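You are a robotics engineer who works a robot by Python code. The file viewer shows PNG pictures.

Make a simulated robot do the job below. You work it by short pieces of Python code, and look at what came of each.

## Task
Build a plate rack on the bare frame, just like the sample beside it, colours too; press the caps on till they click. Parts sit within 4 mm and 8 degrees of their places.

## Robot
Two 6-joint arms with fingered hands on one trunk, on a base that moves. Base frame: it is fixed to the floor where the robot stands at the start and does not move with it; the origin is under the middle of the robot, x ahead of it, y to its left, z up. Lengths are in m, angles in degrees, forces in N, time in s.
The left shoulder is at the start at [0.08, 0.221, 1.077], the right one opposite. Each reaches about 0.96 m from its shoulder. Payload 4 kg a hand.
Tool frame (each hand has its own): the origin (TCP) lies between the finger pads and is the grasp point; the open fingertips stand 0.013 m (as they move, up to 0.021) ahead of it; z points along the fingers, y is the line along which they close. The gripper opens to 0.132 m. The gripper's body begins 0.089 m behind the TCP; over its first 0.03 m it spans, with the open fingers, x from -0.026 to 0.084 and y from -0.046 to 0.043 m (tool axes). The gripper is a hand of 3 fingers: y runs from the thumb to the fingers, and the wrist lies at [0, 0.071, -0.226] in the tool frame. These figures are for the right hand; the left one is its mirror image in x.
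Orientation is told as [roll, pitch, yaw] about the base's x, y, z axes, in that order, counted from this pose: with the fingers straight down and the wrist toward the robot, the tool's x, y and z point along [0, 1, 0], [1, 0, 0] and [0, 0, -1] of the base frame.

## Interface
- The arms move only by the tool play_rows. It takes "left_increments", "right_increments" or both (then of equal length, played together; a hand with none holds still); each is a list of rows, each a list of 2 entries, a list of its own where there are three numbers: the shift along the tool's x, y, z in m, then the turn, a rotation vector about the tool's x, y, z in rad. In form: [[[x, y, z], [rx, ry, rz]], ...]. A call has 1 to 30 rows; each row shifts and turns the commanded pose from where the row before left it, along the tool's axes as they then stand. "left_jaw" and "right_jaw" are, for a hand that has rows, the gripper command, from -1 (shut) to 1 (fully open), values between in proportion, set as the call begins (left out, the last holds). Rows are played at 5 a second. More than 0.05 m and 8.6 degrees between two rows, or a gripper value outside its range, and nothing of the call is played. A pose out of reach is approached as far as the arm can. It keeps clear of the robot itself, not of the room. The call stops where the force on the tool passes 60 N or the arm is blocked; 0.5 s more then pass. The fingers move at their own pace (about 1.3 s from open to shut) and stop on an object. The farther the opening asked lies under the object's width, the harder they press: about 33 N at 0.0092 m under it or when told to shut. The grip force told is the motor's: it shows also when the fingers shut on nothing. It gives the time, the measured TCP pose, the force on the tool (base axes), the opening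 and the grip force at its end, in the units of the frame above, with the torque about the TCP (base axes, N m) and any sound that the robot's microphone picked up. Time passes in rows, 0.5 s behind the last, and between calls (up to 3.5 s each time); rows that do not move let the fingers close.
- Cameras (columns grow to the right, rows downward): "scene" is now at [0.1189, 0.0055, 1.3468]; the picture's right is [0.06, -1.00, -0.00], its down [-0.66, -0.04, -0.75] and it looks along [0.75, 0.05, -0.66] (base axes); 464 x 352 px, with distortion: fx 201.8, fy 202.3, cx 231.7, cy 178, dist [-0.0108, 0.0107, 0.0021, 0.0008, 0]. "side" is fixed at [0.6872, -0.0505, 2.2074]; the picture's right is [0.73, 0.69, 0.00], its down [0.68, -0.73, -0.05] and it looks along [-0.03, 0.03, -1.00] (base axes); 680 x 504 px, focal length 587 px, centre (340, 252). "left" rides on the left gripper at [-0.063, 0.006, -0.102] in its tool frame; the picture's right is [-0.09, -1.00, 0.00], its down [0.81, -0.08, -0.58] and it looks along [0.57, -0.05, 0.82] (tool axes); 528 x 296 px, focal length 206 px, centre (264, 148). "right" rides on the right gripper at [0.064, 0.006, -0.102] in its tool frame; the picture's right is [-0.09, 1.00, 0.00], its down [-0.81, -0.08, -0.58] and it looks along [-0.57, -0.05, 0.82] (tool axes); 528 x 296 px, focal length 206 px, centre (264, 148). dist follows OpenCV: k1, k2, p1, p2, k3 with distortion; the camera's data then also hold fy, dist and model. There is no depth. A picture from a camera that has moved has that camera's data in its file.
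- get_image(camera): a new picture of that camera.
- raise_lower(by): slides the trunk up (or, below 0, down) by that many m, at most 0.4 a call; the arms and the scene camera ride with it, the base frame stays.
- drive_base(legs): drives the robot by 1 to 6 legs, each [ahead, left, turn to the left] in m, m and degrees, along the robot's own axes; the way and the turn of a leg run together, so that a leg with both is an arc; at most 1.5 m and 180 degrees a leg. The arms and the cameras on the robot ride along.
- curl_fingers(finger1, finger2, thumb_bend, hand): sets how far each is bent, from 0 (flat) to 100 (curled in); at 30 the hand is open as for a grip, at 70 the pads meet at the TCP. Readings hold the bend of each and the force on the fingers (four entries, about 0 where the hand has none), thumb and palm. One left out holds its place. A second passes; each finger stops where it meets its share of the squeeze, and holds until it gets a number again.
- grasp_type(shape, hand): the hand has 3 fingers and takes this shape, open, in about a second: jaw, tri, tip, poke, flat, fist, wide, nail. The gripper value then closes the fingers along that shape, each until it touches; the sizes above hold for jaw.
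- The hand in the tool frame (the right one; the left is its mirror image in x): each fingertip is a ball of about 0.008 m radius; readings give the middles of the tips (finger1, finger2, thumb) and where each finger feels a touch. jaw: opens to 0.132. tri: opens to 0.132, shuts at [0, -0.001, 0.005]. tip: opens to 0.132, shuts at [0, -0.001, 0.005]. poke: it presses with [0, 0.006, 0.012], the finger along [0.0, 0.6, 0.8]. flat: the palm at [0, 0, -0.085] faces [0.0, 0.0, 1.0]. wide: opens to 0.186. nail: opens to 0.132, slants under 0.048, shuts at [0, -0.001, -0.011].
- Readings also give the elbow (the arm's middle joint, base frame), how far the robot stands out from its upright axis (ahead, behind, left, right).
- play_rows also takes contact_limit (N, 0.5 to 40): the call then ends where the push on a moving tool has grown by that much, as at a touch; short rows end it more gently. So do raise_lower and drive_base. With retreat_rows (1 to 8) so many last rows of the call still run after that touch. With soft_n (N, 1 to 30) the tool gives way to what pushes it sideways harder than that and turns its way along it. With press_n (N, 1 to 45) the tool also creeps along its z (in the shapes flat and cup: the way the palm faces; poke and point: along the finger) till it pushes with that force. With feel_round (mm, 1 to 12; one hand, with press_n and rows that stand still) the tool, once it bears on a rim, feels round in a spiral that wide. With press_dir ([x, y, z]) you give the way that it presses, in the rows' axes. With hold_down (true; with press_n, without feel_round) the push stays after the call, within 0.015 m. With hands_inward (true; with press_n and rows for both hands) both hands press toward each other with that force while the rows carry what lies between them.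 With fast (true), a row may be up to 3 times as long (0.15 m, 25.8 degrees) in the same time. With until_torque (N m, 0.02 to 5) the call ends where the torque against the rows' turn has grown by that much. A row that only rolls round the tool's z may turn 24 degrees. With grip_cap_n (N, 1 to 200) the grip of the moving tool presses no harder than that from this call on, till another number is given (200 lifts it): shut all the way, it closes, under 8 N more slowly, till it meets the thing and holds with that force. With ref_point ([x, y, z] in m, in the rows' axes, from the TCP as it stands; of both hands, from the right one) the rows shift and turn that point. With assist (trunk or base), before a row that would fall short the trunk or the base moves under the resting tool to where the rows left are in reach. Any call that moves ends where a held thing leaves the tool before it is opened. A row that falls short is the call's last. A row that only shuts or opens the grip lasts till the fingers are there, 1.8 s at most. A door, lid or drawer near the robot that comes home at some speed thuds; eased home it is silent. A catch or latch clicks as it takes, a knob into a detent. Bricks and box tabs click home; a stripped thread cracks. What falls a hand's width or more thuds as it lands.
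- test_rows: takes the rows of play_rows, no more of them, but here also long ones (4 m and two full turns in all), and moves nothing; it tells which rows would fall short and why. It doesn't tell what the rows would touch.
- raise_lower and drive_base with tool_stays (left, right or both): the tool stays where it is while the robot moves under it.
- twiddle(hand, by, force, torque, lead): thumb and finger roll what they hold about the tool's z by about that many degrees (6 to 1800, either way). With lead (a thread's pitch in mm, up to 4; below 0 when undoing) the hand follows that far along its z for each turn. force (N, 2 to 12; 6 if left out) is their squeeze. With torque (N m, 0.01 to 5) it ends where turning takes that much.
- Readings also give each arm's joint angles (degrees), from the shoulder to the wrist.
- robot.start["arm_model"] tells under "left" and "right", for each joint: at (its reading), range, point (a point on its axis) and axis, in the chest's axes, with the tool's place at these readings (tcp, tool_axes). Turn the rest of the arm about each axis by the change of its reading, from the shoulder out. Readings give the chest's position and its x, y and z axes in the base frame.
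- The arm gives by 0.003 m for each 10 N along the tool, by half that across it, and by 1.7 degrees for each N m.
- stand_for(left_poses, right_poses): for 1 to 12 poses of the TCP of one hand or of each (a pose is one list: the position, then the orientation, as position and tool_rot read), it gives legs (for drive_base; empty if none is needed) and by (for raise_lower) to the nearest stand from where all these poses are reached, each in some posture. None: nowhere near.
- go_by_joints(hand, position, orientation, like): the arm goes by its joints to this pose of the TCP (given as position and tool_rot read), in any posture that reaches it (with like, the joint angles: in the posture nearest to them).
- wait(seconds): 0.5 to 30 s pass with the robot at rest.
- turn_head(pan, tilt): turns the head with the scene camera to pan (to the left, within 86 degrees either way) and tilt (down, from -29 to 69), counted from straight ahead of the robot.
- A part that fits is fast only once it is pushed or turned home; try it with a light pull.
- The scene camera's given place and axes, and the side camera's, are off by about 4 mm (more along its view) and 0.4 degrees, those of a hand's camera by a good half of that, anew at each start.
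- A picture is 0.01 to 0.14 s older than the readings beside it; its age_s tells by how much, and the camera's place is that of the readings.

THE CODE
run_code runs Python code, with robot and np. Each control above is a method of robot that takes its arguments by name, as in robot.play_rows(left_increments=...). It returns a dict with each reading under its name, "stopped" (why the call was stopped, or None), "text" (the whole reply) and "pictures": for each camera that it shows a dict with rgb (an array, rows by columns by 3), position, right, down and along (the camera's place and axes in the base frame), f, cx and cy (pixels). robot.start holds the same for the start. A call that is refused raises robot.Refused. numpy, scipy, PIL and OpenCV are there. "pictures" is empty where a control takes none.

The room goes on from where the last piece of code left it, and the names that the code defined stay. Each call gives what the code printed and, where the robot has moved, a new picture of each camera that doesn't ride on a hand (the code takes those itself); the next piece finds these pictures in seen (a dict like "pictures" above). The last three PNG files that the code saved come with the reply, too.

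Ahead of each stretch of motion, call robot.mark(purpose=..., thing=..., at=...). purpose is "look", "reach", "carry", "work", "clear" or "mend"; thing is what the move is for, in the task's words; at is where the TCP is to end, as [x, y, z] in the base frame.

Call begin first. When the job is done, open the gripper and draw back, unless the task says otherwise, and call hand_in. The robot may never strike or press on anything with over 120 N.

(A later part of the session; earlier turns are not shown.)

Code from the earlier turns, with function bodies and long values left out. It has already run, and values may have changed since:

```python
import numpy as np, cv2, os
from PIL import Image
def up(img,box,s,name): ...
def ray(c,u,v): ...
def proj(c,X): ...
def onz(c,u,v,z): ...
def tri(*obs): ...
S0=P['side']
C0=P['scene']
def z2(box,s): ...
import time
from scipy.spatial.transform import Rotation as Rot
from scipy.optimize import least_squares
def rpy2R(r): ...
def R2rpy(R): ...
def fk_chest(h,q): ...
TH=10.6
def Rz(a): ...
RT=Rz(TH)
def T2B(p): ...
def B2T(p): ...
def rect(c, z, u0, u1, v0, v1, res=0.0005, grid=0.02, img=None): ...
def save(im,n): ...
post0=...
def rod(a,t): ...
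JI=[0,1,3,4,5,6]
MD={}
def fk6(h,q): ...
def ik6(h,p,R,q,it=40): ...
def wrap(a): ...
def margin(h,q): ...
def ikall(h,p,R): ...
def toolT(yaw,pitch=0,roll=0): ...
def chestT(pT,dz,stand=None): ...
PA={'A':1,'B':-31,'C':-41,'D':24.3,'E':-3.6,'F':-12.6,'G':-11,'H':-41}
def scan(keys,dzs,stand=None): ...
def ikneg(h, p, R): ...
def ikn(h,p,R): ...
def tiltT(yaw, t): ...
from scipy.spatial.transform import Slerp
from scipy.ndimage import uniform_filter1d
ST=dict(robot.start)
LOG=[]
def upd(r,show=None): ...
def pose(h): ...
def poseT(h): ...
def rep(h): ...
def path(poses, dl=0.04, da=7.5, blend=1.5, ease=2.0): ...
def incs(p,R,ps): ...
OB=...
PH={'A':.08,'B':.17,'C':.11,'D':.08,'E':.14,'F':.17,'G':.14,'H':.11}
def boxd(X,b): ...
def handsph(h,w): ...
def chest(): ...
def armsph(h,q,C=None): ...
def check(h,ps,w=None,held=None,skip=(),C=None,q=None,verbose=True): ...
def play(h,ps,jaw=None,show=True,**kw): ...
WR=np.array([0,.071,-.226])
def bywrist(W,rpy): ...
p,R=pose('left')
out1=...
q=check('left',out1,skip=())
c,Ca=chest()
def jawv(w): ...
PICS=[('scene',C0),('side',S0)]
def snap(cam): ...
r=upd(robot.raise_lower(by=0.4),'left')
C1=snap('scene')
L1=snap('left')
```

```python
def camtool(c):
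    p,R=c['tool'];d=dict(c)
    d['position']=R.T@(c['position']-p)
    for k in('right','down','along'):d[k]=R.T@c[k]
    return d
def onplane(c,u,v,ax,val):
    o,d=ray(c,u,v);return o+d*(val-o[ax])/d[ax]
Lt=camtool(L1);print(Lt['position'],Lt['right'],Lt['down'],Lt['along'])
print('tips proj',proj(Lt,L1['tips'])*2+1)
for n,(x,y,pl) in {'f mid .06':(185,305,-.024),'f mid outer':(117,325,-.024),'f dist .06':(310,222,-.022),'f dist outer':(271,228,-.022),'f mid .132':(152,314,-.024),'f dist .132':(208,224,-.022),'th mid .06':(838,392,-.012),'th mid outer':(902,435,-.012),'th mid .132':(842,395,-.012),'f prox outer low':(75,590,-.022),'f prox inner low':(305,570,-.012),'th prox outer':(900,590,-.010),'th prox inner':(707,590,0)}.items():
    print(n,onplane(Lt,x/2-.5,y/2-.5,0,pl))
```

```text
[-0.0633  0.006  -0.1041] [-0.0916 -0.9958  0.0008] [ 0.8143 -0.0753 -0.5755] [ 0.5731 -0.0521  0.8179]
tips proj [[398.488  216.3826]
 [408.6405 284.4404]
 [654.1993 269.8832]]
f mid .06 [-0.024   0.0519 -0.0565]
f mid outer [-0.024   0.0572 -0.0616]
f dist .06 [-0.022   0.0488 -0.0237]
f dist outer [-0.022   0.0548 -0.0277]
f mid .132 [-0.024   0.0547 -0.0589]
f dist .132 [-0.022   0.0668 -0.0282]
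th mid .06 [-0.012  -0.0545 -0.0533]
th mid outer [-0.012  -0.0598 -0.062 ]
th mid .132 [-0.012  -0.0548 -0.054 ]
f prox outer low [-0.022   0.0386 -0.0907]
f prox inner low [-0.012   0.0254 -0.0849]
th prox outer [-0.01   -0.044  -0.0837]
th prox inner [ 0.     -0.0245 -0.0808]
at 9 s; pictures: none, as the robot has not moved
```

```python
def handsph(h,w):
    sx=1 if h=='right' else -1;S=[];ty=w/2+.008;dy=.049+(w-.06)*.26
    for x,sg in((.012,1),(-.012,1),(0,-1)):
        for y,z,r in((ty,.005,.008),((ty+dy)/2,-.009,.009),(dy,-.023,.010),((dy+.053)/2,-.039,.011),(.053,-.055,.013),(.043,-.072,.013),(.033,-.09,.014)):
            S.append((x,sg*y,z,r))
    S+=[(0,0,-.13,.045),(0,.02,-.17,.05),(0,.071,-.226,.07),(sx*.064,.006,-.110,.022),(sx*.04,0,-.125,.025)]
    return np.array(S)
def jpath(h,qs,C=None,n=40,**kw):
    c,Ca=C or chest();out=[];qs=np.array(qs,float)
    for a,b in zip(qs[:-1],qs[1:]):
        for t in np.linspace(0,1,n,endpoint=False):
            p,R,_,_=fk6(h,a*(1-t)+b*t);out.append((Ca@p+c,Ca@R))
    p,R,_,_=fk6(h,qs[-1]);out.append((Ca@p+c,Ca@R))
    return path(out,**kw)
def qnow(h): return np.array(ST[h+'_joint angles'])[JI]
STAND=np.array([.115,-.18])
qh=ikn('left',chestT((.60,-.04,1.08),.4),toolT(180));print(qh)
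q0=qnow('left')
out2=jpath('left',[q0,[-8,-25,135,-5,-95,-60],qh],blend=6,da=8)
check('left',out2);print(out2[-1][0],R2rpy(out2[-1][1]))
for p,R in out2[::3]:print(np.round(B2T(p),3),np.round(R2rpy(R)))
print(robot.test_rows(left_increments=incs(*pose('left'),out2))['text'])
```

```text
[ -13.6209    3.738   127.9205   -8.6741  -92.6037 -169.8491]
rows 26 joint margin (np.float64(2.2), 'j7', 25) max dq 8 q end [ -14.    4.  128.   -9.  -93. -170.] | clear: arm-wall 58mm@6, hand-top 59mm@1, hand-C 59mm@15, hand-pL1 89mm@16, hand-B 99mm@14, hand-frame 103mm@5
[0.4835 0.1408 1.0782] [  0.0074  -0.0865 179.9991]
[0.324 0.159 0.859] [  0. -27.  -2.]
[0.36 0.12 0.9 ] [  1. -35. -22.]
[0.384 0.082 0.947] [  8. -41. -48.]
[0.397 0.051 0.986] [ 19. -41. -77.]
[0.406 0.032 1.007] [  25.  -35. -103.]
[0.418 0.024 1.018] [  25.  -26. -124.]
[0.436 0.027 1.032] [  21.  -16. -144.]
[0.464 0.037 1.051] [  12.   -7. -162.]
[0.498 0.048 1.076] [   1.   -0. -178.]
every row is in reach
left fingertips at the last pose, as now bent (base frame): [[0.443, 0.154, 1.075], [0.444, 0.13, 1.075], [0.521, 0.142, 1.076]]
at 9 s; pictures: scene, side
```

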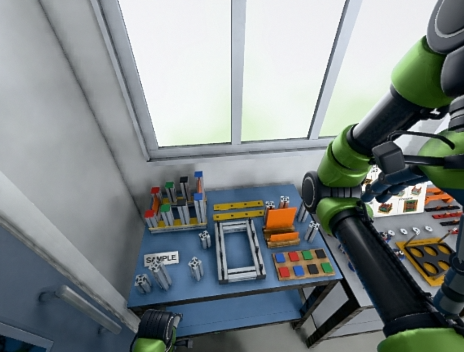

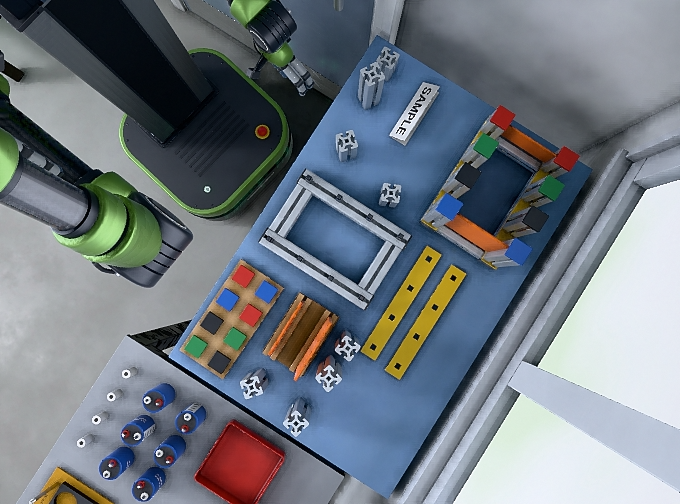

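```python
qh=ikn('left',chestT((.60,-.04,1.04),.4),toolT(-172));print(qh)
out2=jpath('left',[qnow('left'),[-8,-25,135,-5,-95,-60],qh],blend=6,da=8)
check('left',out2)
r=play('left',out2)
L2=snap('left');up(L2['rgb'],(0,0,528,296),2,'a.png')
```

```text
[ -15.1837    0.6752  123.7042  -14.6317  -87.0096 -161.0213]
rows 25 joint margin (np.float64(11.0), 'j7', 24) max dq 7 q end [ -15.    1.  124.  -15.  -87. -161.] | clear: hand-C 42mm@18, arm-wall 58mm@6, hand-top 59mm@1, hand-pL1 80mm@17, hand-B 93mm@15, hand-frame 96mm@15
left T [0.5004 0.0503 1.0391] rpy [  0.   -0.2 177.5] F [-0.   0.8  0. ] M [0.02 0.02 0.04] w 0.06 gf 0.1 q [ -15.    0.  125.  -15.  -87. -161.] t 14.9
at 15 s; pictures: scene, side, a.png
```

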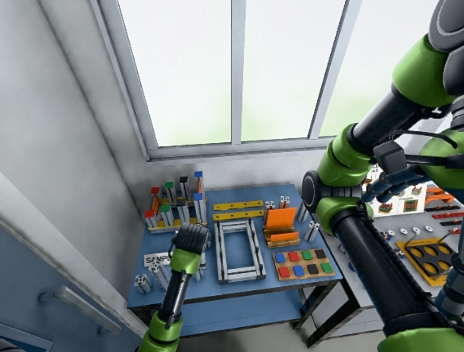

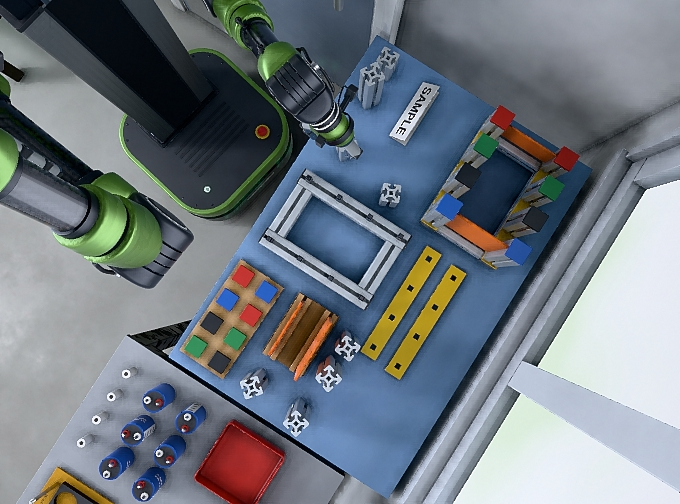

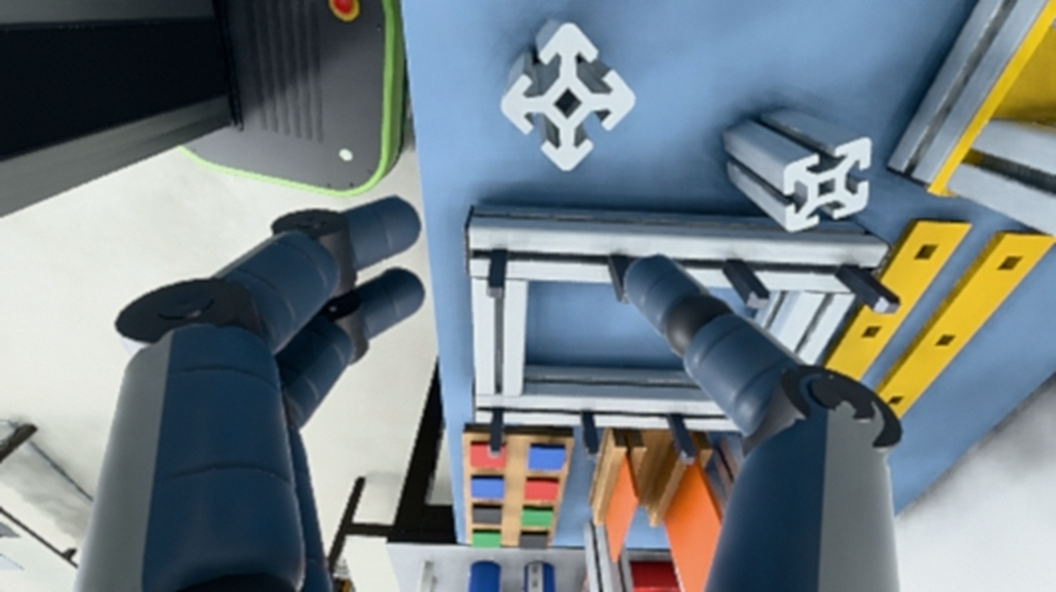

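```python
print('leg foot',B2T(onz(L1,660/2,160/2,0)),[B2T(onz(L1,637/2,60/2,z)) for z in(.15,.2,.25)],'base front',onz(L1,778/2,35/2,.25),onz(L2,405/2,70/2,.25))
d=T2B((.115,-.18,0))[:2]-np.array(ST['robot x, y, heading'][:2]);th=TH-ST['robot x, y, heading'][2]
al=Rz(-ST['robot x, y, heading'][2]-th/2)[:2,:2]@d;print(al,th)
r=upd(robot.drive_base(legs=[[float(al[0]),float(al[1]),float(th)]]),'left')
print(ST['robot x, y, heading'],B2T(np.r_[ST['robot x, y, heading'][:2],0]),ST['chest position'])
L3=snap('left');up(L3['rgb'],(0,0,528,296),2,'a.png')
```

```text
leg foot [0.4337 0.3291 0.    ] [array([0.4594, 0.1309, 0.15  ]), array([0.4476, 0.1294, 0.2   ]), array([0.4358, 0.1279, 0.25  ])] base front [0.2326 0.1568 0.25  ] [0.2585 0.0533 0.25  ]
[ 0.1303 -0.1713] 10.4
left T [ 0.5922 -0.0465  1.04  ] rpy [  -0.1   -0.1 -172.1] F [-0.2  0.   0.5] M [ 0.01 -0.    0.  ] w 0.06 gf 0.0 q [ -15.    0.  125.  -15.  -88. -161.] t 17.4
[0.1451, -0.1632, 10.3] [ 0.1126 -0.1871  0.    ] [0.1476, -0.1611, 1.4753]
at 17 s; pictures: scene, side, a.png
```

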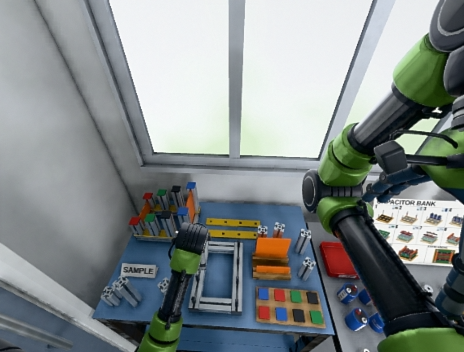

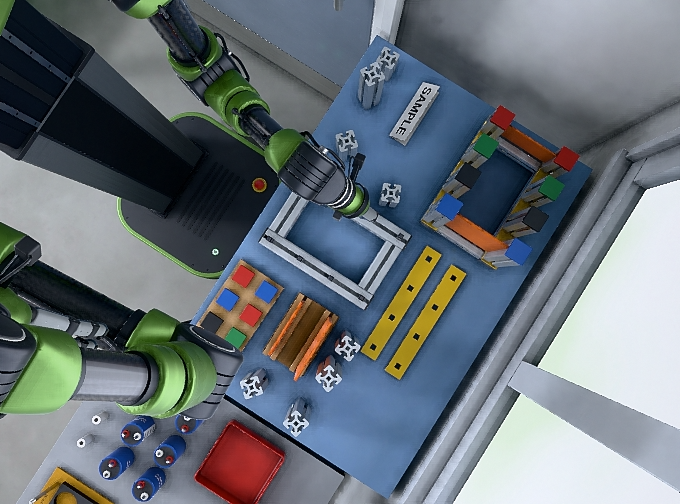

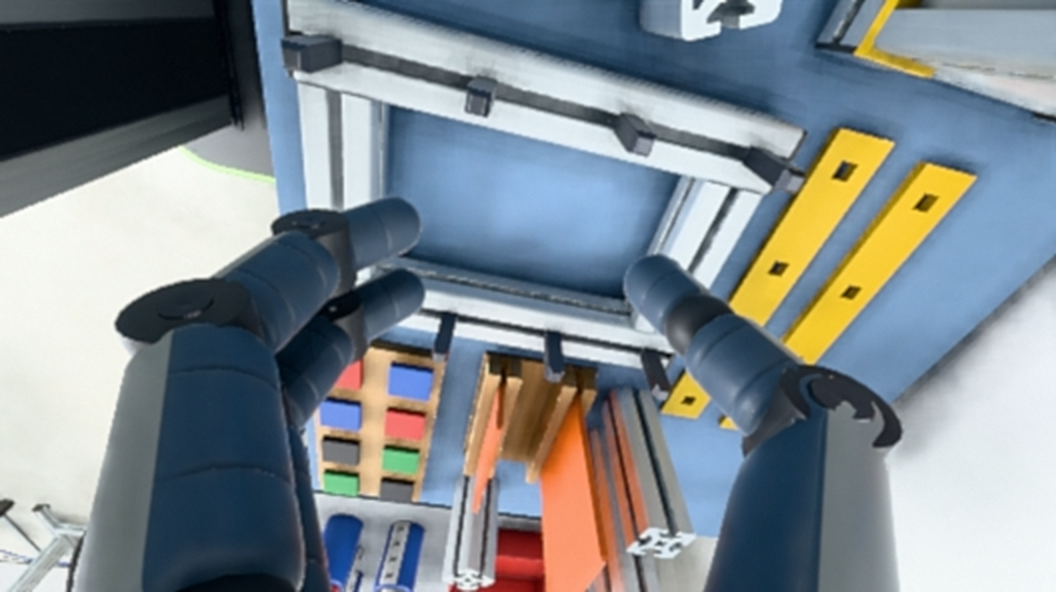

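```python
r=upd(robot.grasp_type(shape='nail',hand='left'),'left');print(ST['left_fingertips'])
L4=snap('left');up(L4['rgb'],(0,0,528,296),2,'a.png')
up(L4['rgb'],(130,0,500,130),4,'b.png')
save(np.hstack([rect(L4,0.89,0.44,.92,-0.24,0.04,0.0005,0.02),rect(S0,0.89,0.44,.92,-0.24,0.04,0.0005,0.02)]),'c.png')
```

```text
left T [ 0.593  -0.0458  1.0397] rpy [  -0.1   -0.1 -172.1] F [ 0.3 -0.4 -0.7] M [-0.   -0.01  0.  ] w 0.131 gf 0.1 q [ -15.    0.  125.  -15.  -87. -161.] t 18.3
[[-0.0124, 0.0731, 0.0056], [0.0119, 0.0734, 0.0055], [-0.0007, -0.0738, 0.0043]]
at 18 s; pictures: scene, side, a.png, b.png, c.png
```

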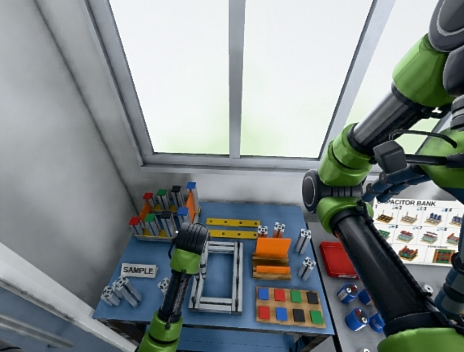

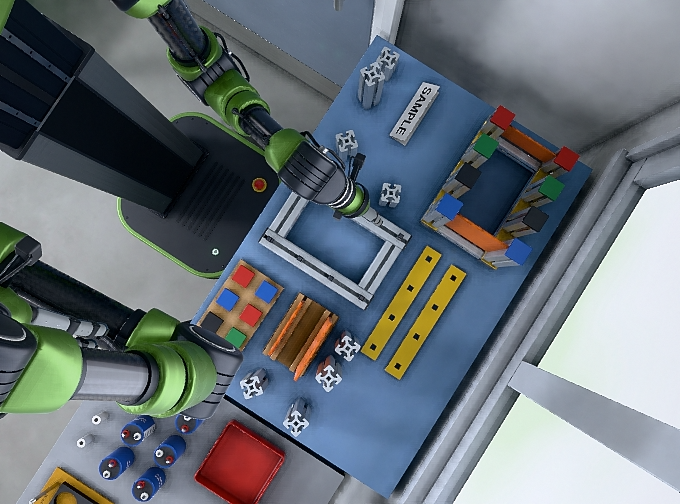

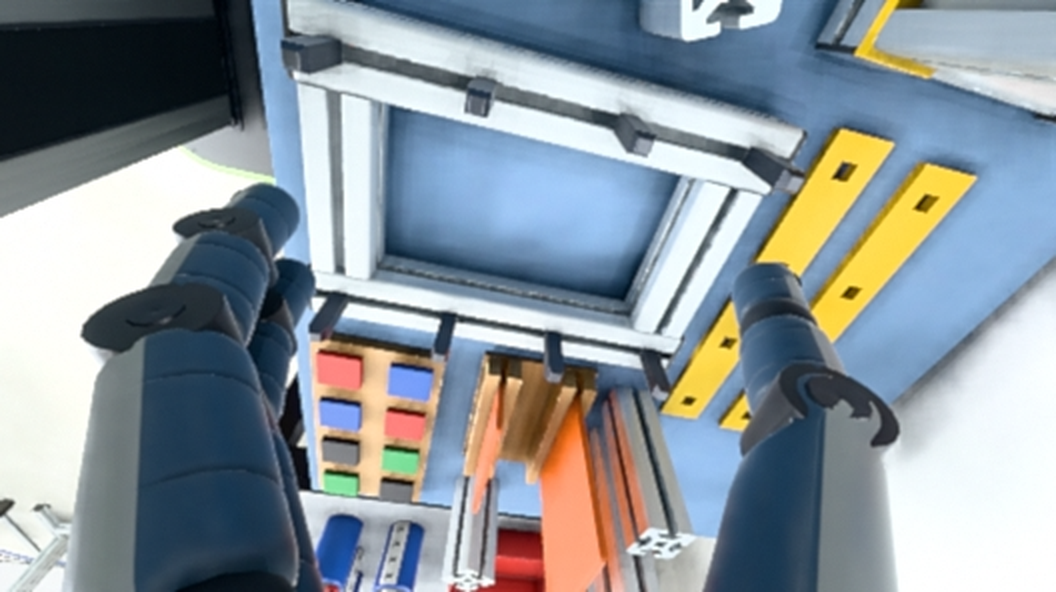

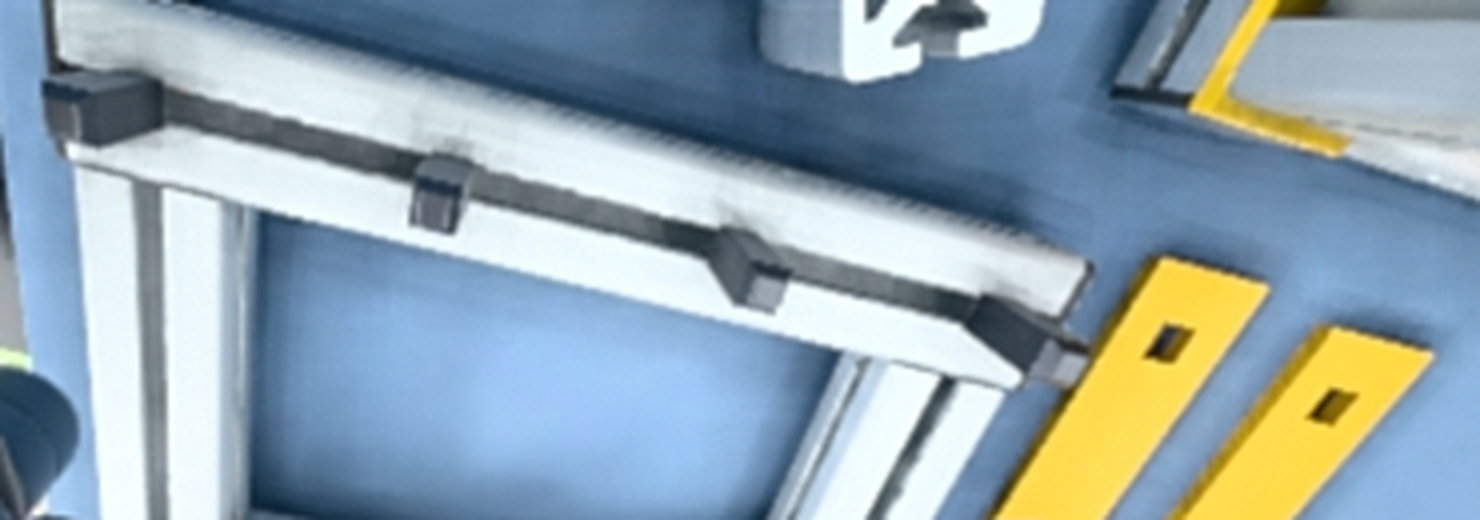

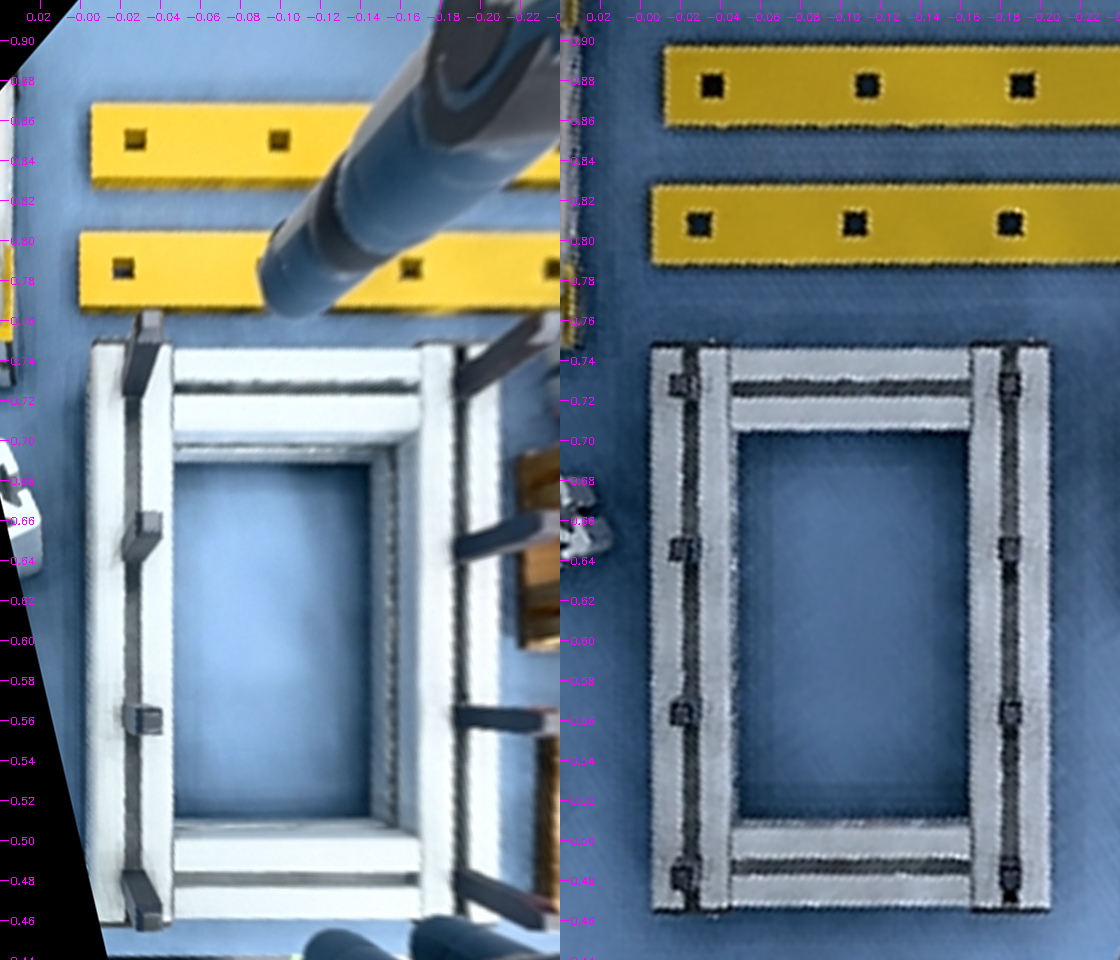

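```python
for c in(L1,L2,L3,L4):
    t=camtool(c);print(t['position'],t['right'],t['along'],c['age_s'])
def crop(c,box,s):
    x0,y0,x1,y1=box;return np.array(Image.fromarray(c['rgb'][y0:y1,x0:x1]).resize(((x1-x0)*s,(y1-y0)*s),Image.BICUBIC))
av=dict(L4);av['rgb']=((L3['rgb'].astype(float)+L4['rgb'])/2).astype(np.uint8)
g=lambda im:(255*(im/255.)**.6).astype(np.uint8)
save(g(np.vstack([np.hstack([crop(av,(135,8,175,48),12),crop(av,(220,28,260,68),12)]),np.hstack([crop(av,(297,47,337,87),12),crop(av,(368,65,408,105),12)])])),'a.png')
save(rect(L2,0.963,0.47,.57,0.03,0.13,0.000125,0.01),'b.png')
```

```text
[-0.0633  0.006  -0.1041] [-0.0916 -0.9958  0.0008] [ 0.5731 -0.0521  0.8179] 0.091
[-0.0651  0.0064 -0.1043] [-0.0926 -0.9957 -0.0001] [ 0.5724 -0.0533  0.8182] 0.083
[-0.0639  0.0061 -0.1029] [-0.0917 -0.9958 -0.0005] [ 0.5751 -0.0534  0.8164] 0.082
[-0.0626  0.0062 -0.103 ] [-0.091  -0.9959  0.0017] [ 0.574  -0.051   0.8172] 0.082
at 18 s; pictures: a.png, b.png
```

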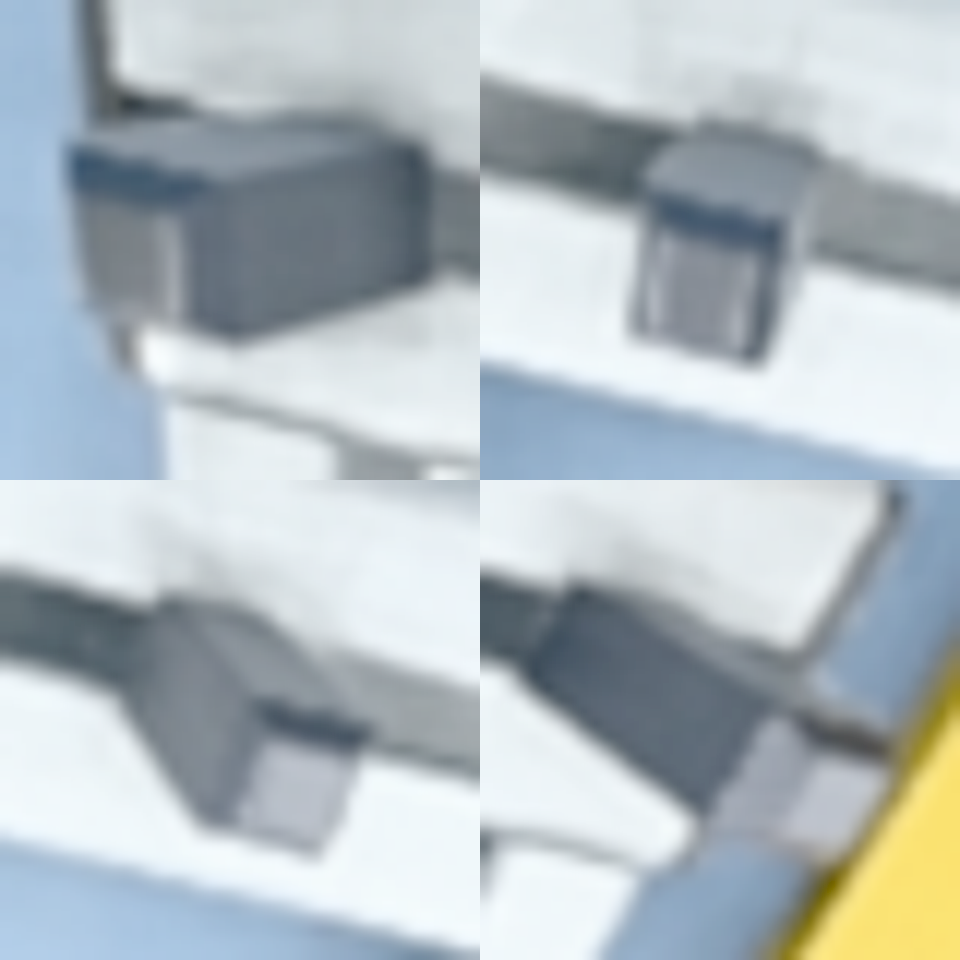

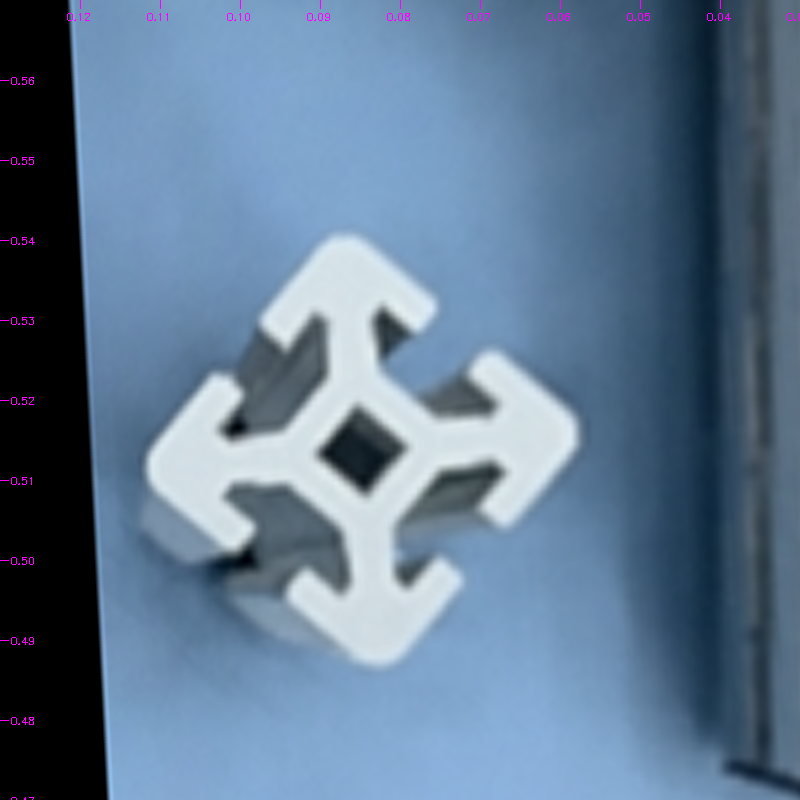

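```python
for c in(L3,L4): print(c['position'],c['right'],c['along'],c['tool'][0])
a=cv2.cvtColor(L3['rgb'],cv2.COLOR_RGB2GRAY).astype(np.float32);b=cv2.cvtColor(L4['rgb'],cv2.COLOR_RGB2GRAY).astype(np.float32)
print(cv2.phaseCorrelate(a[0:90,150:500],b[0:90,150:500]))
for i in range(3):
    c=robot.get_image(camera='left');print(c['text'],c['pictures']['left']['position'],c['pictures']['left']['age_s'],np.abs(c['pictures']['left']['rgb'].astype(int)-L4['rgb']).mean())
for e in LOG: print(e['time_s'],e['right_position'],e['right_tool_rot'],e['chest position'],e['robot x, y, heading'],e['right_joint angles'])
tl=[g(rect(av,0.935,u-.02,u+.02,-.045,-.005,0.0001,0.01))[:400,:400] for u in(.485,.565,.645,.725)]
save(np.vstack([np.hstack(tl[:2]),np.hstack(tl[2:])]),'a.png')
```

```text
[0.5649 0.1218 1.143 ] [ 0.9153  0.4029 -0.0011] [ 0.2313 -0.5275 -0.8175] [0.5907 0.0632 1.04  ]
[0.5658 0.1214 1.1428] [ 0.9156  0.4023 -0.0033] [ 0.2287 -0.5272 -0.8183] [0.5913 0.0641 1.0397]
((-0.05767972631520024, 0.16071388035054213), 0.9705956121727273)
taken [0.5658 0.1214 1.1428] 0.082 5.078525969150969
taken [0.5658 0.1214 1.1428] 0.082 14.153315247065247
taken [0.5658 0.1214 1.1428] 0.082 10.397541717854217
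3.4 [0.2726, -0.2022, 1.122] [0.0, 0.2, 0.0] [0.0012, 0.001, 1.0757] [0.0003, 0.0025, 0.2] [-3.9, 75.8, 0.0, 129.1, -2.8, 115.1, 1.8]
8.8 [0.2734, -0.2029, 1.5218] [0.0, 0.2, 0.0] [0.0026, 0.0008, 1.4759] [0.0003, 0.0025, 0.2] [-4.0, 75.9, 0.0, 129.2, -2.8, 114.9, 1.9]
14.9 [0.2731, -0.2024, 1.5218] [0.0, 0.2, 0.0] [0.0034, 0.0009, 1.4767] [0.0003, 0.0025, 0.2] [-4.0, 76.2, 0.0, 129.2, -2.8, 114.7, 1.9]
17.4 [0.4489, -0.3116, 1.5224] [0.0, 0.1, 10.4] [0.1476, -0.1611, 1.4753] [0.1451, -0.1632, 10.3] [-4.0, 76.2, 0.0, 129.2, -2.8, 114.7, 1.9]
18.3 [0.4498, -0.3124, 1.5206] [0.0, 0.2, 10.4] [0.1463, -0.1617, 1.4767] [0.1451, -0.1632, 10.3] [-4.0, 76.2, 0.0, 129.1, -2.8, 114.8, 1.9]
at 18 s; pictures: a.png
```

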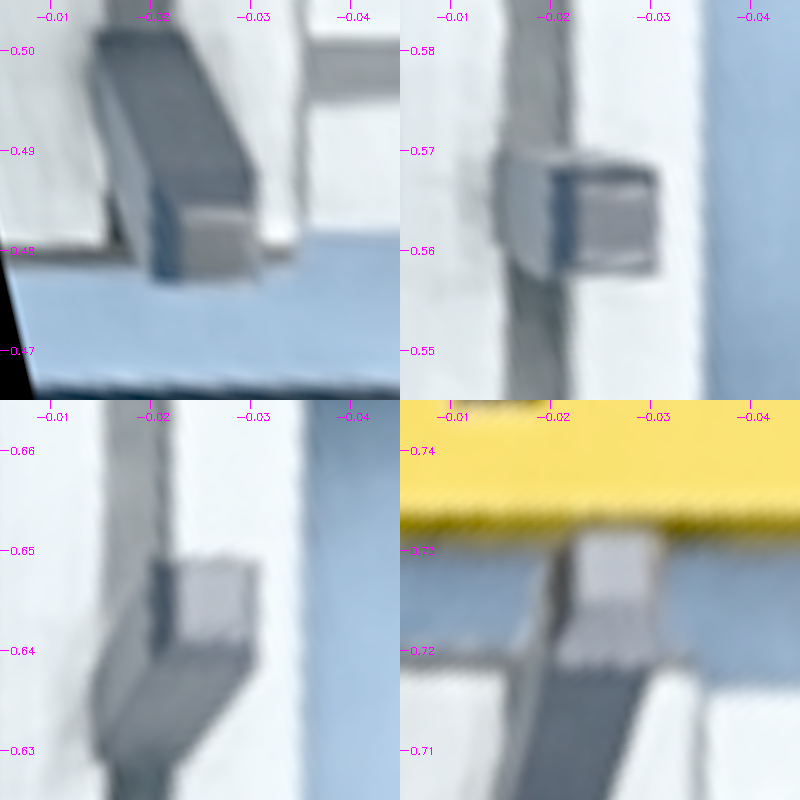

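```python
from scipy.ndimage import map_coordinates, gaussian_filter
def camT(c):
    d=dict(c)
    for k in('position','right','down','along'):d[k]=B2T(c[k])
    M=np.stack([d['right'],d['down'],d['along']],1);U_,_,Vt=np.linalg.svd(M);M=U_@Vt
    d['right'],d['down'],d['along']=M.T
    return d
def camadj(c,x):
    # shift (m) and turn (rad) in the camera's own axes
    M=np.stack([c['right'],c['down'],c['along']],1);d=dict(c)
    d['position']=c['position']+M@x[:3];M=M@Rot.from_rotvec(x[3:6]).as_matrix();d['right'],d['down'],d['along']=M.T
    return d
def seg(a,b,step=.003,trim=.0):
    a=np.array(a,float);b=np.array(b,float);L=np.linalg.norm(b-a);d=(b-a)/L
    return a,b,d,L
def samp(segs,ns):
    P=[];D=[]
    for (a,b),n in zip(segs,ns):
        a=np.array(a,float);b=np.array(b,float);t=((np.arange(n)+.5)/n)[:,None]
        P.append(a*(1-t)+b*t);D.append(np.tile((b-a)/np.linalg.norm(b-a),(n,1)))
    return np.vstack(P),np.vstack(D)
def occl(o,P,boxes,sph=None,eps=.0007):
    hid=np.zeros(len(P),bool);Dv=P-o;Ln=np.linalg.norm(Dv,axis=1)
    for c,R,h in boxes:
        oo=R.T@(o-c);dd=Dv@R;dd=np.where(np.abs(dd)<1e-9,1e-9,dd);hh=np.array(h)-eps
        t1=(-hh-oo)/dd;t2=(hh-oo)/dd;tn=np.minimum(t1,t2).max(1);tf=np.maximum(t1,t2).min(1)
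        hid|=(tn<tf)&(tn<1-.001/Ln)&(tf>0)
    if sph is not None:
        U=Dv/Ln[:,None]
        for s in sph:
            t=np.clip(U@(s[:3]-o),0,Ln);hid|=np.linalg.norm(o+U*t[:,None]-s[:3],axis=1)<s[3]
    return hid
def fingersph(c,grow=.002):
    if 'tool' not in c: return None
    p,R=c['tool'];p=B2T(p);R=RT.T@R;H=handsph(c['cam'],c['w'])[:21].reshape(3,7,4).copy();S=[]
    tp=c['tips'];H[0,0,:3]=tp[np.argmax(tp[:2,0])];H[1,0,:3]=tp[np.argmin(tp[:2,0])];H[2,0,:3]=tp[2]
    H[:,1,:3]=(H[:,0,:3]+H[:,2,:3])/2
    for f in H:
        for a,b in zip(f[:-1],f[1:]):
            for t in(0,.33,.66):S.append(a*(1-t)+b*t)
    S=np.array(S);return np.c_[S[:,:3]@R.T+p,S[:,3]+grow]
def chan(c,mode):
    key='_'+mode
    if key not in c:
        f=c['rgb'].astype(np.float32)
        c[key]={'g':lambda:f.mean(2)[...,None],'y':lambda:((f[...,0]+f[...,1])/2-f[...,2])[...,None],'c':lambda:f,'o':lambda:(f[...,0]-f[...,2])[...,None]}[mode]()
    return c[key]
def findedge(img,uv,n,rng,pol=None):
    ts=np.arange(-rng-1,rng+1.01,.25);tg_=np.stack([-n[:,1],n[:,0]],1);pr=0
    for off in(-.7,0,.7):
        X=uv[:,None,:]+n[:,None,:]*ts[None,:,None]+off*tg_[:,None,:]
        pr=pr+np.stack([map_coordinates(img[...,k],[X[...,1],X[...,0]],order=3,mode='nearest') for k in range(img.shape[2])],2)/3
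    G=(pr[:,4:]-pr[:,:-4]);t2=ts[2:-2]
    G=np.linalg.norm(G,axis=2)/np.sqrt(img.shape[2]) if pol is None else np.where(pol[:,None]==0,np.abs(G.mean(2)),G.mean(2)*pol[:,None])
    Gw=G*np.exp(-.5*(t2/rng)**2);i=Gw[:,1:-1].argmax(1)+1;r_=np.arange(len(i))
    for _ in range(3):
        i=np.clip(i+(G[r_,i+1]>G[r_,i]).astype(int)-((G[r_,i-1]>G[r_,i])&(G[r_,i+1]<=G[r_,i])).astype(int),1,G.shape[1]-2)
    a,b,c_=G[r_,i-1],G[r_,i],G[r_,i+1];ok=(b>=a)&(b>=c_)
    return t2[i]+.25*np.clip((a-c_)/(2*(a-2*b+c_)-1e-9),-1,1),np.where(ok,b,0)
def fit(model,x0,prior=None,rngs=(3,2,1.5,1.5),thr=8,step=2.5,scale=None,viz=None):
    # model(x) -> list of dict(cam,segs,mode,boxes,inside); inside: per segment a 3-vector toward the brighter side or None
    x=np.array(x0,float)
    for rng in rngs:
        groups=model(x);cor=[]
        for gr in groups:
            c=gr['cam'];ns=[int(np.clip(np.linalg.norm(np.diff(proj(c,np.array(s)),axis=0))/step,1,80)) for s in gr['segs']]
            Pw,Dw=samp(gr['segs'],ns);uv=proj(c,Pw);t=proj(c,Pw+Dw*1e-4)-uv;t/=np.linalg.norm(t,axis=1)[:,None]+1e-12;n=np.stack([t[:,1],-t[:,0]],1)
            H_,W_=c['rgb'].shape[:2]
            ok=(uv[:,0]>3)&(uv[:,0]<W_-4)&(uv[:,1]>3)&(uv[:,1]<H_-4)&((Pw-c['position'])@c['along']>.02)
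            ok&=~occl(c['position'],Pw,gr.get('boxes',[]),fingersph(c))
            pol=None
            if gr.get('inside') is not None:
                I=np.repeat(np.array([[0,0,0] if v is None else v for v in gr['inside']],float),ns,0)
                pol=np.sign(np.round(((proj(c,Pw+I*1e-4)-uv)*n).sum(1),7))
            tt,gm=findedge(chan(c,gr['mode']),uv,n,rng,pol);ok&=gm>gr.get('thr',thr)
            cor.append((ns,ok,uv+n*tt[:,None],n,np.sqrt(np.minimum(gm,30)/30)*gr.get('w',1)))
        def res(x):
            o=[]
            for gr,(ns,ok,q_,n,w) in zip(model(x),cor):
                Pw,_=samp(gr['segs'],ns);o.append((((proj(gr['cam'],Pw)-q_)*n).sum(1)*w)[ok])
            o=np.concatenate(o);o=np.sign(o)*np.sqrt(np.log1p((o/.4)**2))*.4/.5
            return o if prior is None else np.r_[o,prior(x)]
        s=least_squares(res,x,x_scale=scale if scale is not None else 'jac',max_nfev=25);x=s.x
    try: sd=np.sqrt(np.diag(np.linalg.inv(s.jac.T@s.jac)))
    except Exception: sd=None
    info=[]
    for gr,(ns,ok,q_,n,w) in zip(model(x),cor):
        Pw,_=samp(gr['segs'],ns);uv=proj(gr['cam'],Pw);e=((uv-q_)*n).sum(1)
        info.append((gr['cam'],uv,q_,ok,e))
    return x,sd,info
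def show(info,cam_t,name,s=3,box=None,camname=None):
    im=None
    for c,uv,q_,ok,e in info:
        if c['rgb'] is not cam_t['rgb']: continue
        if im is None:
            b=box or (0,0,c['rgb'].shape[1],c['rgb'].shape[0]);im=crop(c,b,s).copy()
        for a,o,ee in zip(uv,ok,e):
            if o: cv2.circle(im,(int((a[0]+.5-b[0])*s*16-8),int((a[1]+.5-b[1])*s*16-8)),16,(0,255,0) if abs(ee)<.6 else (255,0,0),-1,cv2.LINE_AA,4)
    save(im,name)
def stat(info): print('fit:',' '.join('%d/%.2f'%(ok.sum(),np.median(np.abs(e[ok])) if ok.any() else 0) for c,uv,q_,ok,e in info))
def xf(segs,c,R): return [(c+R@np.array(a,float),c+R@np.array(b,float)) for a,b in segs]
def rectsegs(ha,hb,z,ca=0,cb=0,trim=.0015):
    S=[((ca-ha+trim,cb+hb,z),(ca+ha-trim,cb+hb,z)),((ca-ha+trim,cb-hb,z),(ca+ha-trim,cb-hb,z)),((ca+ha,cb-hb+trim,z),(ca+ha,cb+hb-trim,z)),((ca-ha,cb-hb+trim,z),(ca-ha,cb+hb-trim,z))]
    return S,[np.array(v,float) for v in((0,-1,0),(0,1,0),(-1,0,0),(1,0,0))]
DIM=dict(pw=.0105,ph=.046,pt=.005,sw=.0075,SL=.288,SW=.04,STh=.006,SH=.012)
PINS=[(a,b) for b in(.08,-.08) for a in(-.12,-.04,.04,.12)]
def frameboxes(c,R,D=DIM):
    B=[(c+R@np.array([0,b,-.02]),R,(.142,.02,.02)) for b in(.08,-.08)]+[(c+R@np.array([a,0,-.02]),R,(.02,.06,.02)) for a in(.12,-.12)]
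    return B+[(c+R@np.array([a,b,(D['ph']-D['pt'])/2]),R,(D['pw']/2,D['pw']/2,(D['ph']-D['pt'])/2)) for a,b in PINS]
def pinsegs(cam,c,R,D=DIM,which=range(8),z0=.004):
    S=[];I=[];o=R.T@(cam['position']-c);h=D['pw']/2
    for k in which:
        a,b=PINS[k];cs=np.array([(a+i*h,b+j*h) for i in(-1,1) for j in(-1,1)]);d=np.array([a,b])-o[:2]
        if np.linalg.norm(d)<.015: continue
        ang=np.arctan2(np.cross(d,cs-o[:2]),(cs-o[:2])@d)
        for m,sg in((ang.argmax(),1),(ang.argmin(),-1)):
            S.append(((*cs[m],z0),(*cs[m],D['ph']-D['pt']-.001)));I.append(R@np.array([-d[1]*sg,d[0]*sg,0])/np.linalg.norm(d))
    return xf(S,c,R),I
def framesegs(c,R,D=DIM,longs=(.08,-.08)):
    S=[];I=[];w=D['sw']/2
    for b in longs:
        for a in(-.08,0,.08):
            for sg in(1,-1):S.append(((a-.03,b+sg*w,0),(a+.03,b+sg*w,0)));I.append(R@np.array([0,sg,0.]))
    for a in(.12,-.12):
        for sg in(1,-1):S.append(((a+sg*w,-.055,0),(a+sg*w,.055,0)));I.append(R@np.array([sg,0,0.]))
    return xf(S,c,R),I
def stripgroups(cam,c,R,boxes,D=DIM):
    # c: middle of the top face; own x along the strip
    o=R.T@(cam['position']-c);hl,hw,t=D['SL']/2,D['SW']/2,D['STh'];S=[];I=[]
    for sg in(1,-1):
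        z=-t if o[1]*sg>hw else 0;S.append(((-hl+.003,sg*hw,z),(hl-.003,sg*hw,z)));I.append(R@np.array([0,-sg,0.]))
        z=-t if o[0]*sg>hl else 0;S.append(((sg*hl,-hw+.003,z),(sg*hl,hw-.003,z)));I.append(R@np.array([-sg,0,0.]))
    S2=[];I2=[]
    for a in(-.12,-.04,.04,.12):
        s_,i_=rectsegs(D['SH']/2,D['SH']/2,0,a,0,.002);S2+=s_;I2+=[-R@v for v in i_]
    return [dict(cam=cam,segs=xf(S,c,R),inside=I,mode='y',boxes=boxes,w=.7),dict(cam=cam,segs=xf(S2,c,R),inside=I2,mode='g',boxes=boxes,step=1.5)]
def obboxes(keys): return [(np.array([OB[k][0],OB[k][1],(OB[k][4]+OB[k][5])/2]),Rz(OB[k][6]),(OB[k][2]+.003,OB[k][3]+.003,(OB[k][5]-OB[k][4])/2+.003)) for k in keys]
cL3,cL4,cS0=camT(L3),camT(L4),camT(S0)
def model(x):
    D=dict(DIM,pw=x[10],sw=x[11],SL=x[12],SW=x[13],STh=x[14],SH=x[15])
    c=x[:3];R=Rz(x[3]);B=frameboxes(c,R,D)+obboxes('ABCDEFGH');G=[]
    for cam in(camadj(cL4,x[16:22]),camadj(cS0,x[22:28])):
        s,i=framesegs(c,R,D);G.append(dict(cam=cam,segs=s,inside=i,mode='g',boxes=B))
        if 'tool' in cam:
            s,i=pinsegs(cam,c,R,D);G.append(dict(cam=cam,segs=s,inside=i,mode='g',boxes=B))
        for k in(4,7):G+=stripgroups(cam,np.array([x[k],x[k+1],x[2]-.04+x[14]]),Rz(x[k+2]),B,D)
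    return G
x0=np.r_[.604,-.106,.895,0,.810,-.146,90,.880,-.152,90,.0105,.0075,.288,.04,.006,.012,np.zeros(12)]
pri=lambda x:np.r_[x[16:19]/1e-4,x[19:22]/.003,x[22:25]/.005,x[25:28]/.007]
t0=time.time();x,sd,info=fit(model,x0,pri,rngs=(3,3,2,1.5));print(time.time()-t0);print(x);print(sd);stat(info)
show(info,cL4,'a.png',3,(120,0,528,240));show(info,cS0,'b.png',4,(240,150,490,400))
```

```text
code21:77: RuntimeWarning: invalid value encountered in sqrt
  cor.append((ns,ok,uv+n*tt[:,None],n,np.sqrt(np.minimum(gm,30)/30)*gr.get('w',1)))
10.331857919692993
[ 0.6034 -0.1055  0.8967  0.0033  0.8095 -0.1459 90.0688  0.8804 -0.1526 89.9988  0.0105  0.0079  0.288   0.0401  0.006   0.0119 -0.     -0.      0.
 -0.0019  0.0011  0.0006  0.0004  0.0008 -0.0102  0.0017 -0.0024  0.0012]
[0.0005 0.0003 0.0003 0.1613 0.0007 0.0008 0.1783 0.0008 0.0009 0.1906 0.0001 0.0001 0.0005 0.0002 0.0004 0.0003 0.0001 0.0001 0.0001 0.0014 0.0019 0.0023
 0.004  0.0041 0.001  0.0031 0.0031 0.0029]
fit: 339/0.19 77/0.21 106/0.23 16/0.12 64/0.15 10/0.08 196/0.12 105/0.03 16/0.12 107/0.05 16/0.12
at 18 s; pictures: a.png, b.png
```

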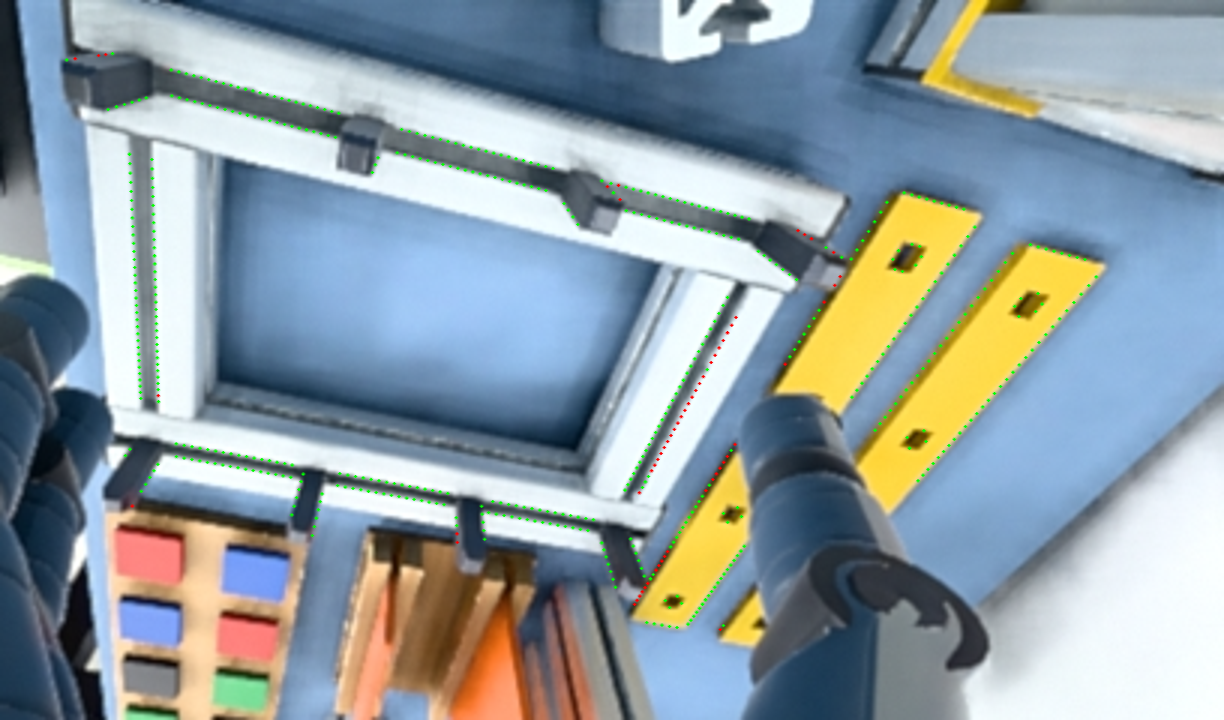

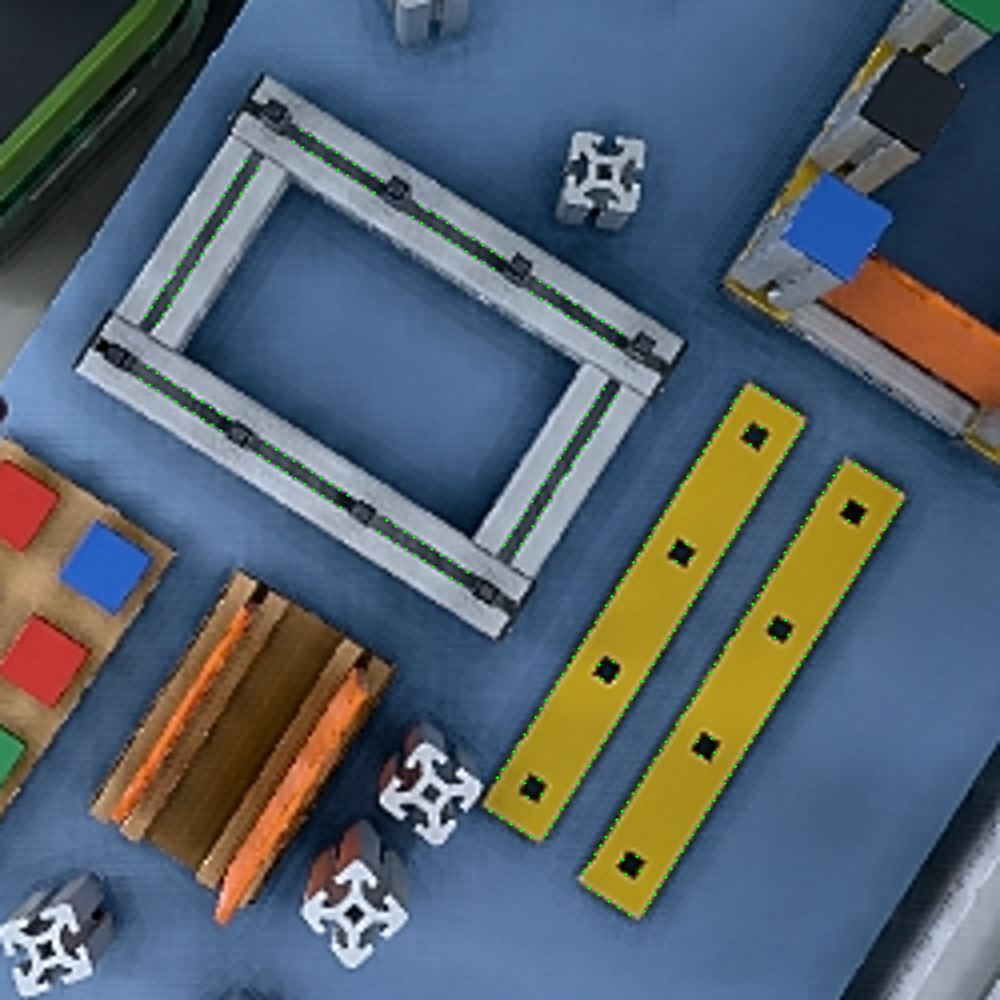

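```python
_camT0=camT
def camT(c):
    d=_camT0({k:v for k,v in c.items() if not k.startswith('_')})
    if 'dist' not in c: d['cx']=c['cx']-.5;d['cy']=c['cy']-.5
    return d
import warnings;warnings.filterwarnings('ignore')
FR=np.array([.6034,-.1055,.896]);FY=0.
def PT_(p,yaw,tilt=0): return T2B(p),RT@tiltT(yaw,tilt)
OB['top']=(.729,-.089,.30,.447,.76,.855,0)
for k in PH: OB[k]=OB[k][:4]+(.855,.855+PH[k],PA[k])
OB['frame']=(.6034,-.1055,.142,.10,.855,.896,0)
for i in range(4):
    OB['pL%d'%(i+1)]=(.4834+.08*i,-.0255,.0055,.0055,.89,.942,0);OB['pR%d'%(i+1)]=(.4834+.08*i,-.1855,.0055,.0055,.89,.942,0)
OB['sample']=(.855,.18,.102,.145,.85,1.085,0)
ps=path([pose('left'),PT_((.80,-.14,1.0),180),PT_((.8095,-.146,.975),180),PT_((.8095,-.146,.93),180)],blend=2.5)
check('left',ps,w=.05)
robot.mark(purpose='reach',thing='near yellow strip',at=T2B((.8095,-.146,.868)).tolist())
r=play('left',ps,jaw=jawv(.049));print(ST['left_fingertips'])
L5=snap('left');up(L5['rgb'],(0,0,528,296),2,'a.png')
```

```text
rows 10 joint margin (np.float64(10.9), 'j7', 5) max dq 9 q end [ -18.   32.   60.  -14.  -54. -157.] | clear: hand-pR4 32mm@9, hand-frame 35mm@9, hand-top 62mm@9, hand-sample 72mm@4, hand-pL3 80mm@2, hand-pL2 84mm@0
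left T [ 0.8096 -0.1465  0.93  ] rpy [   0.2   -0.1 -179.8] F [ 0.   0.2 -1. ] M [-0.02  0.01  0.02] w 0.0491 gf 0.0 q [ -18.   32.   61.  -14.  -55. -158.] t 21.0
[[-0.0113, 0.0317, -0.0102], [0.0117, 0.0318, -0.0099], [0.0, -0.0335, -0.0106]]
at 21 s; pictures: scene, side, a.png
```

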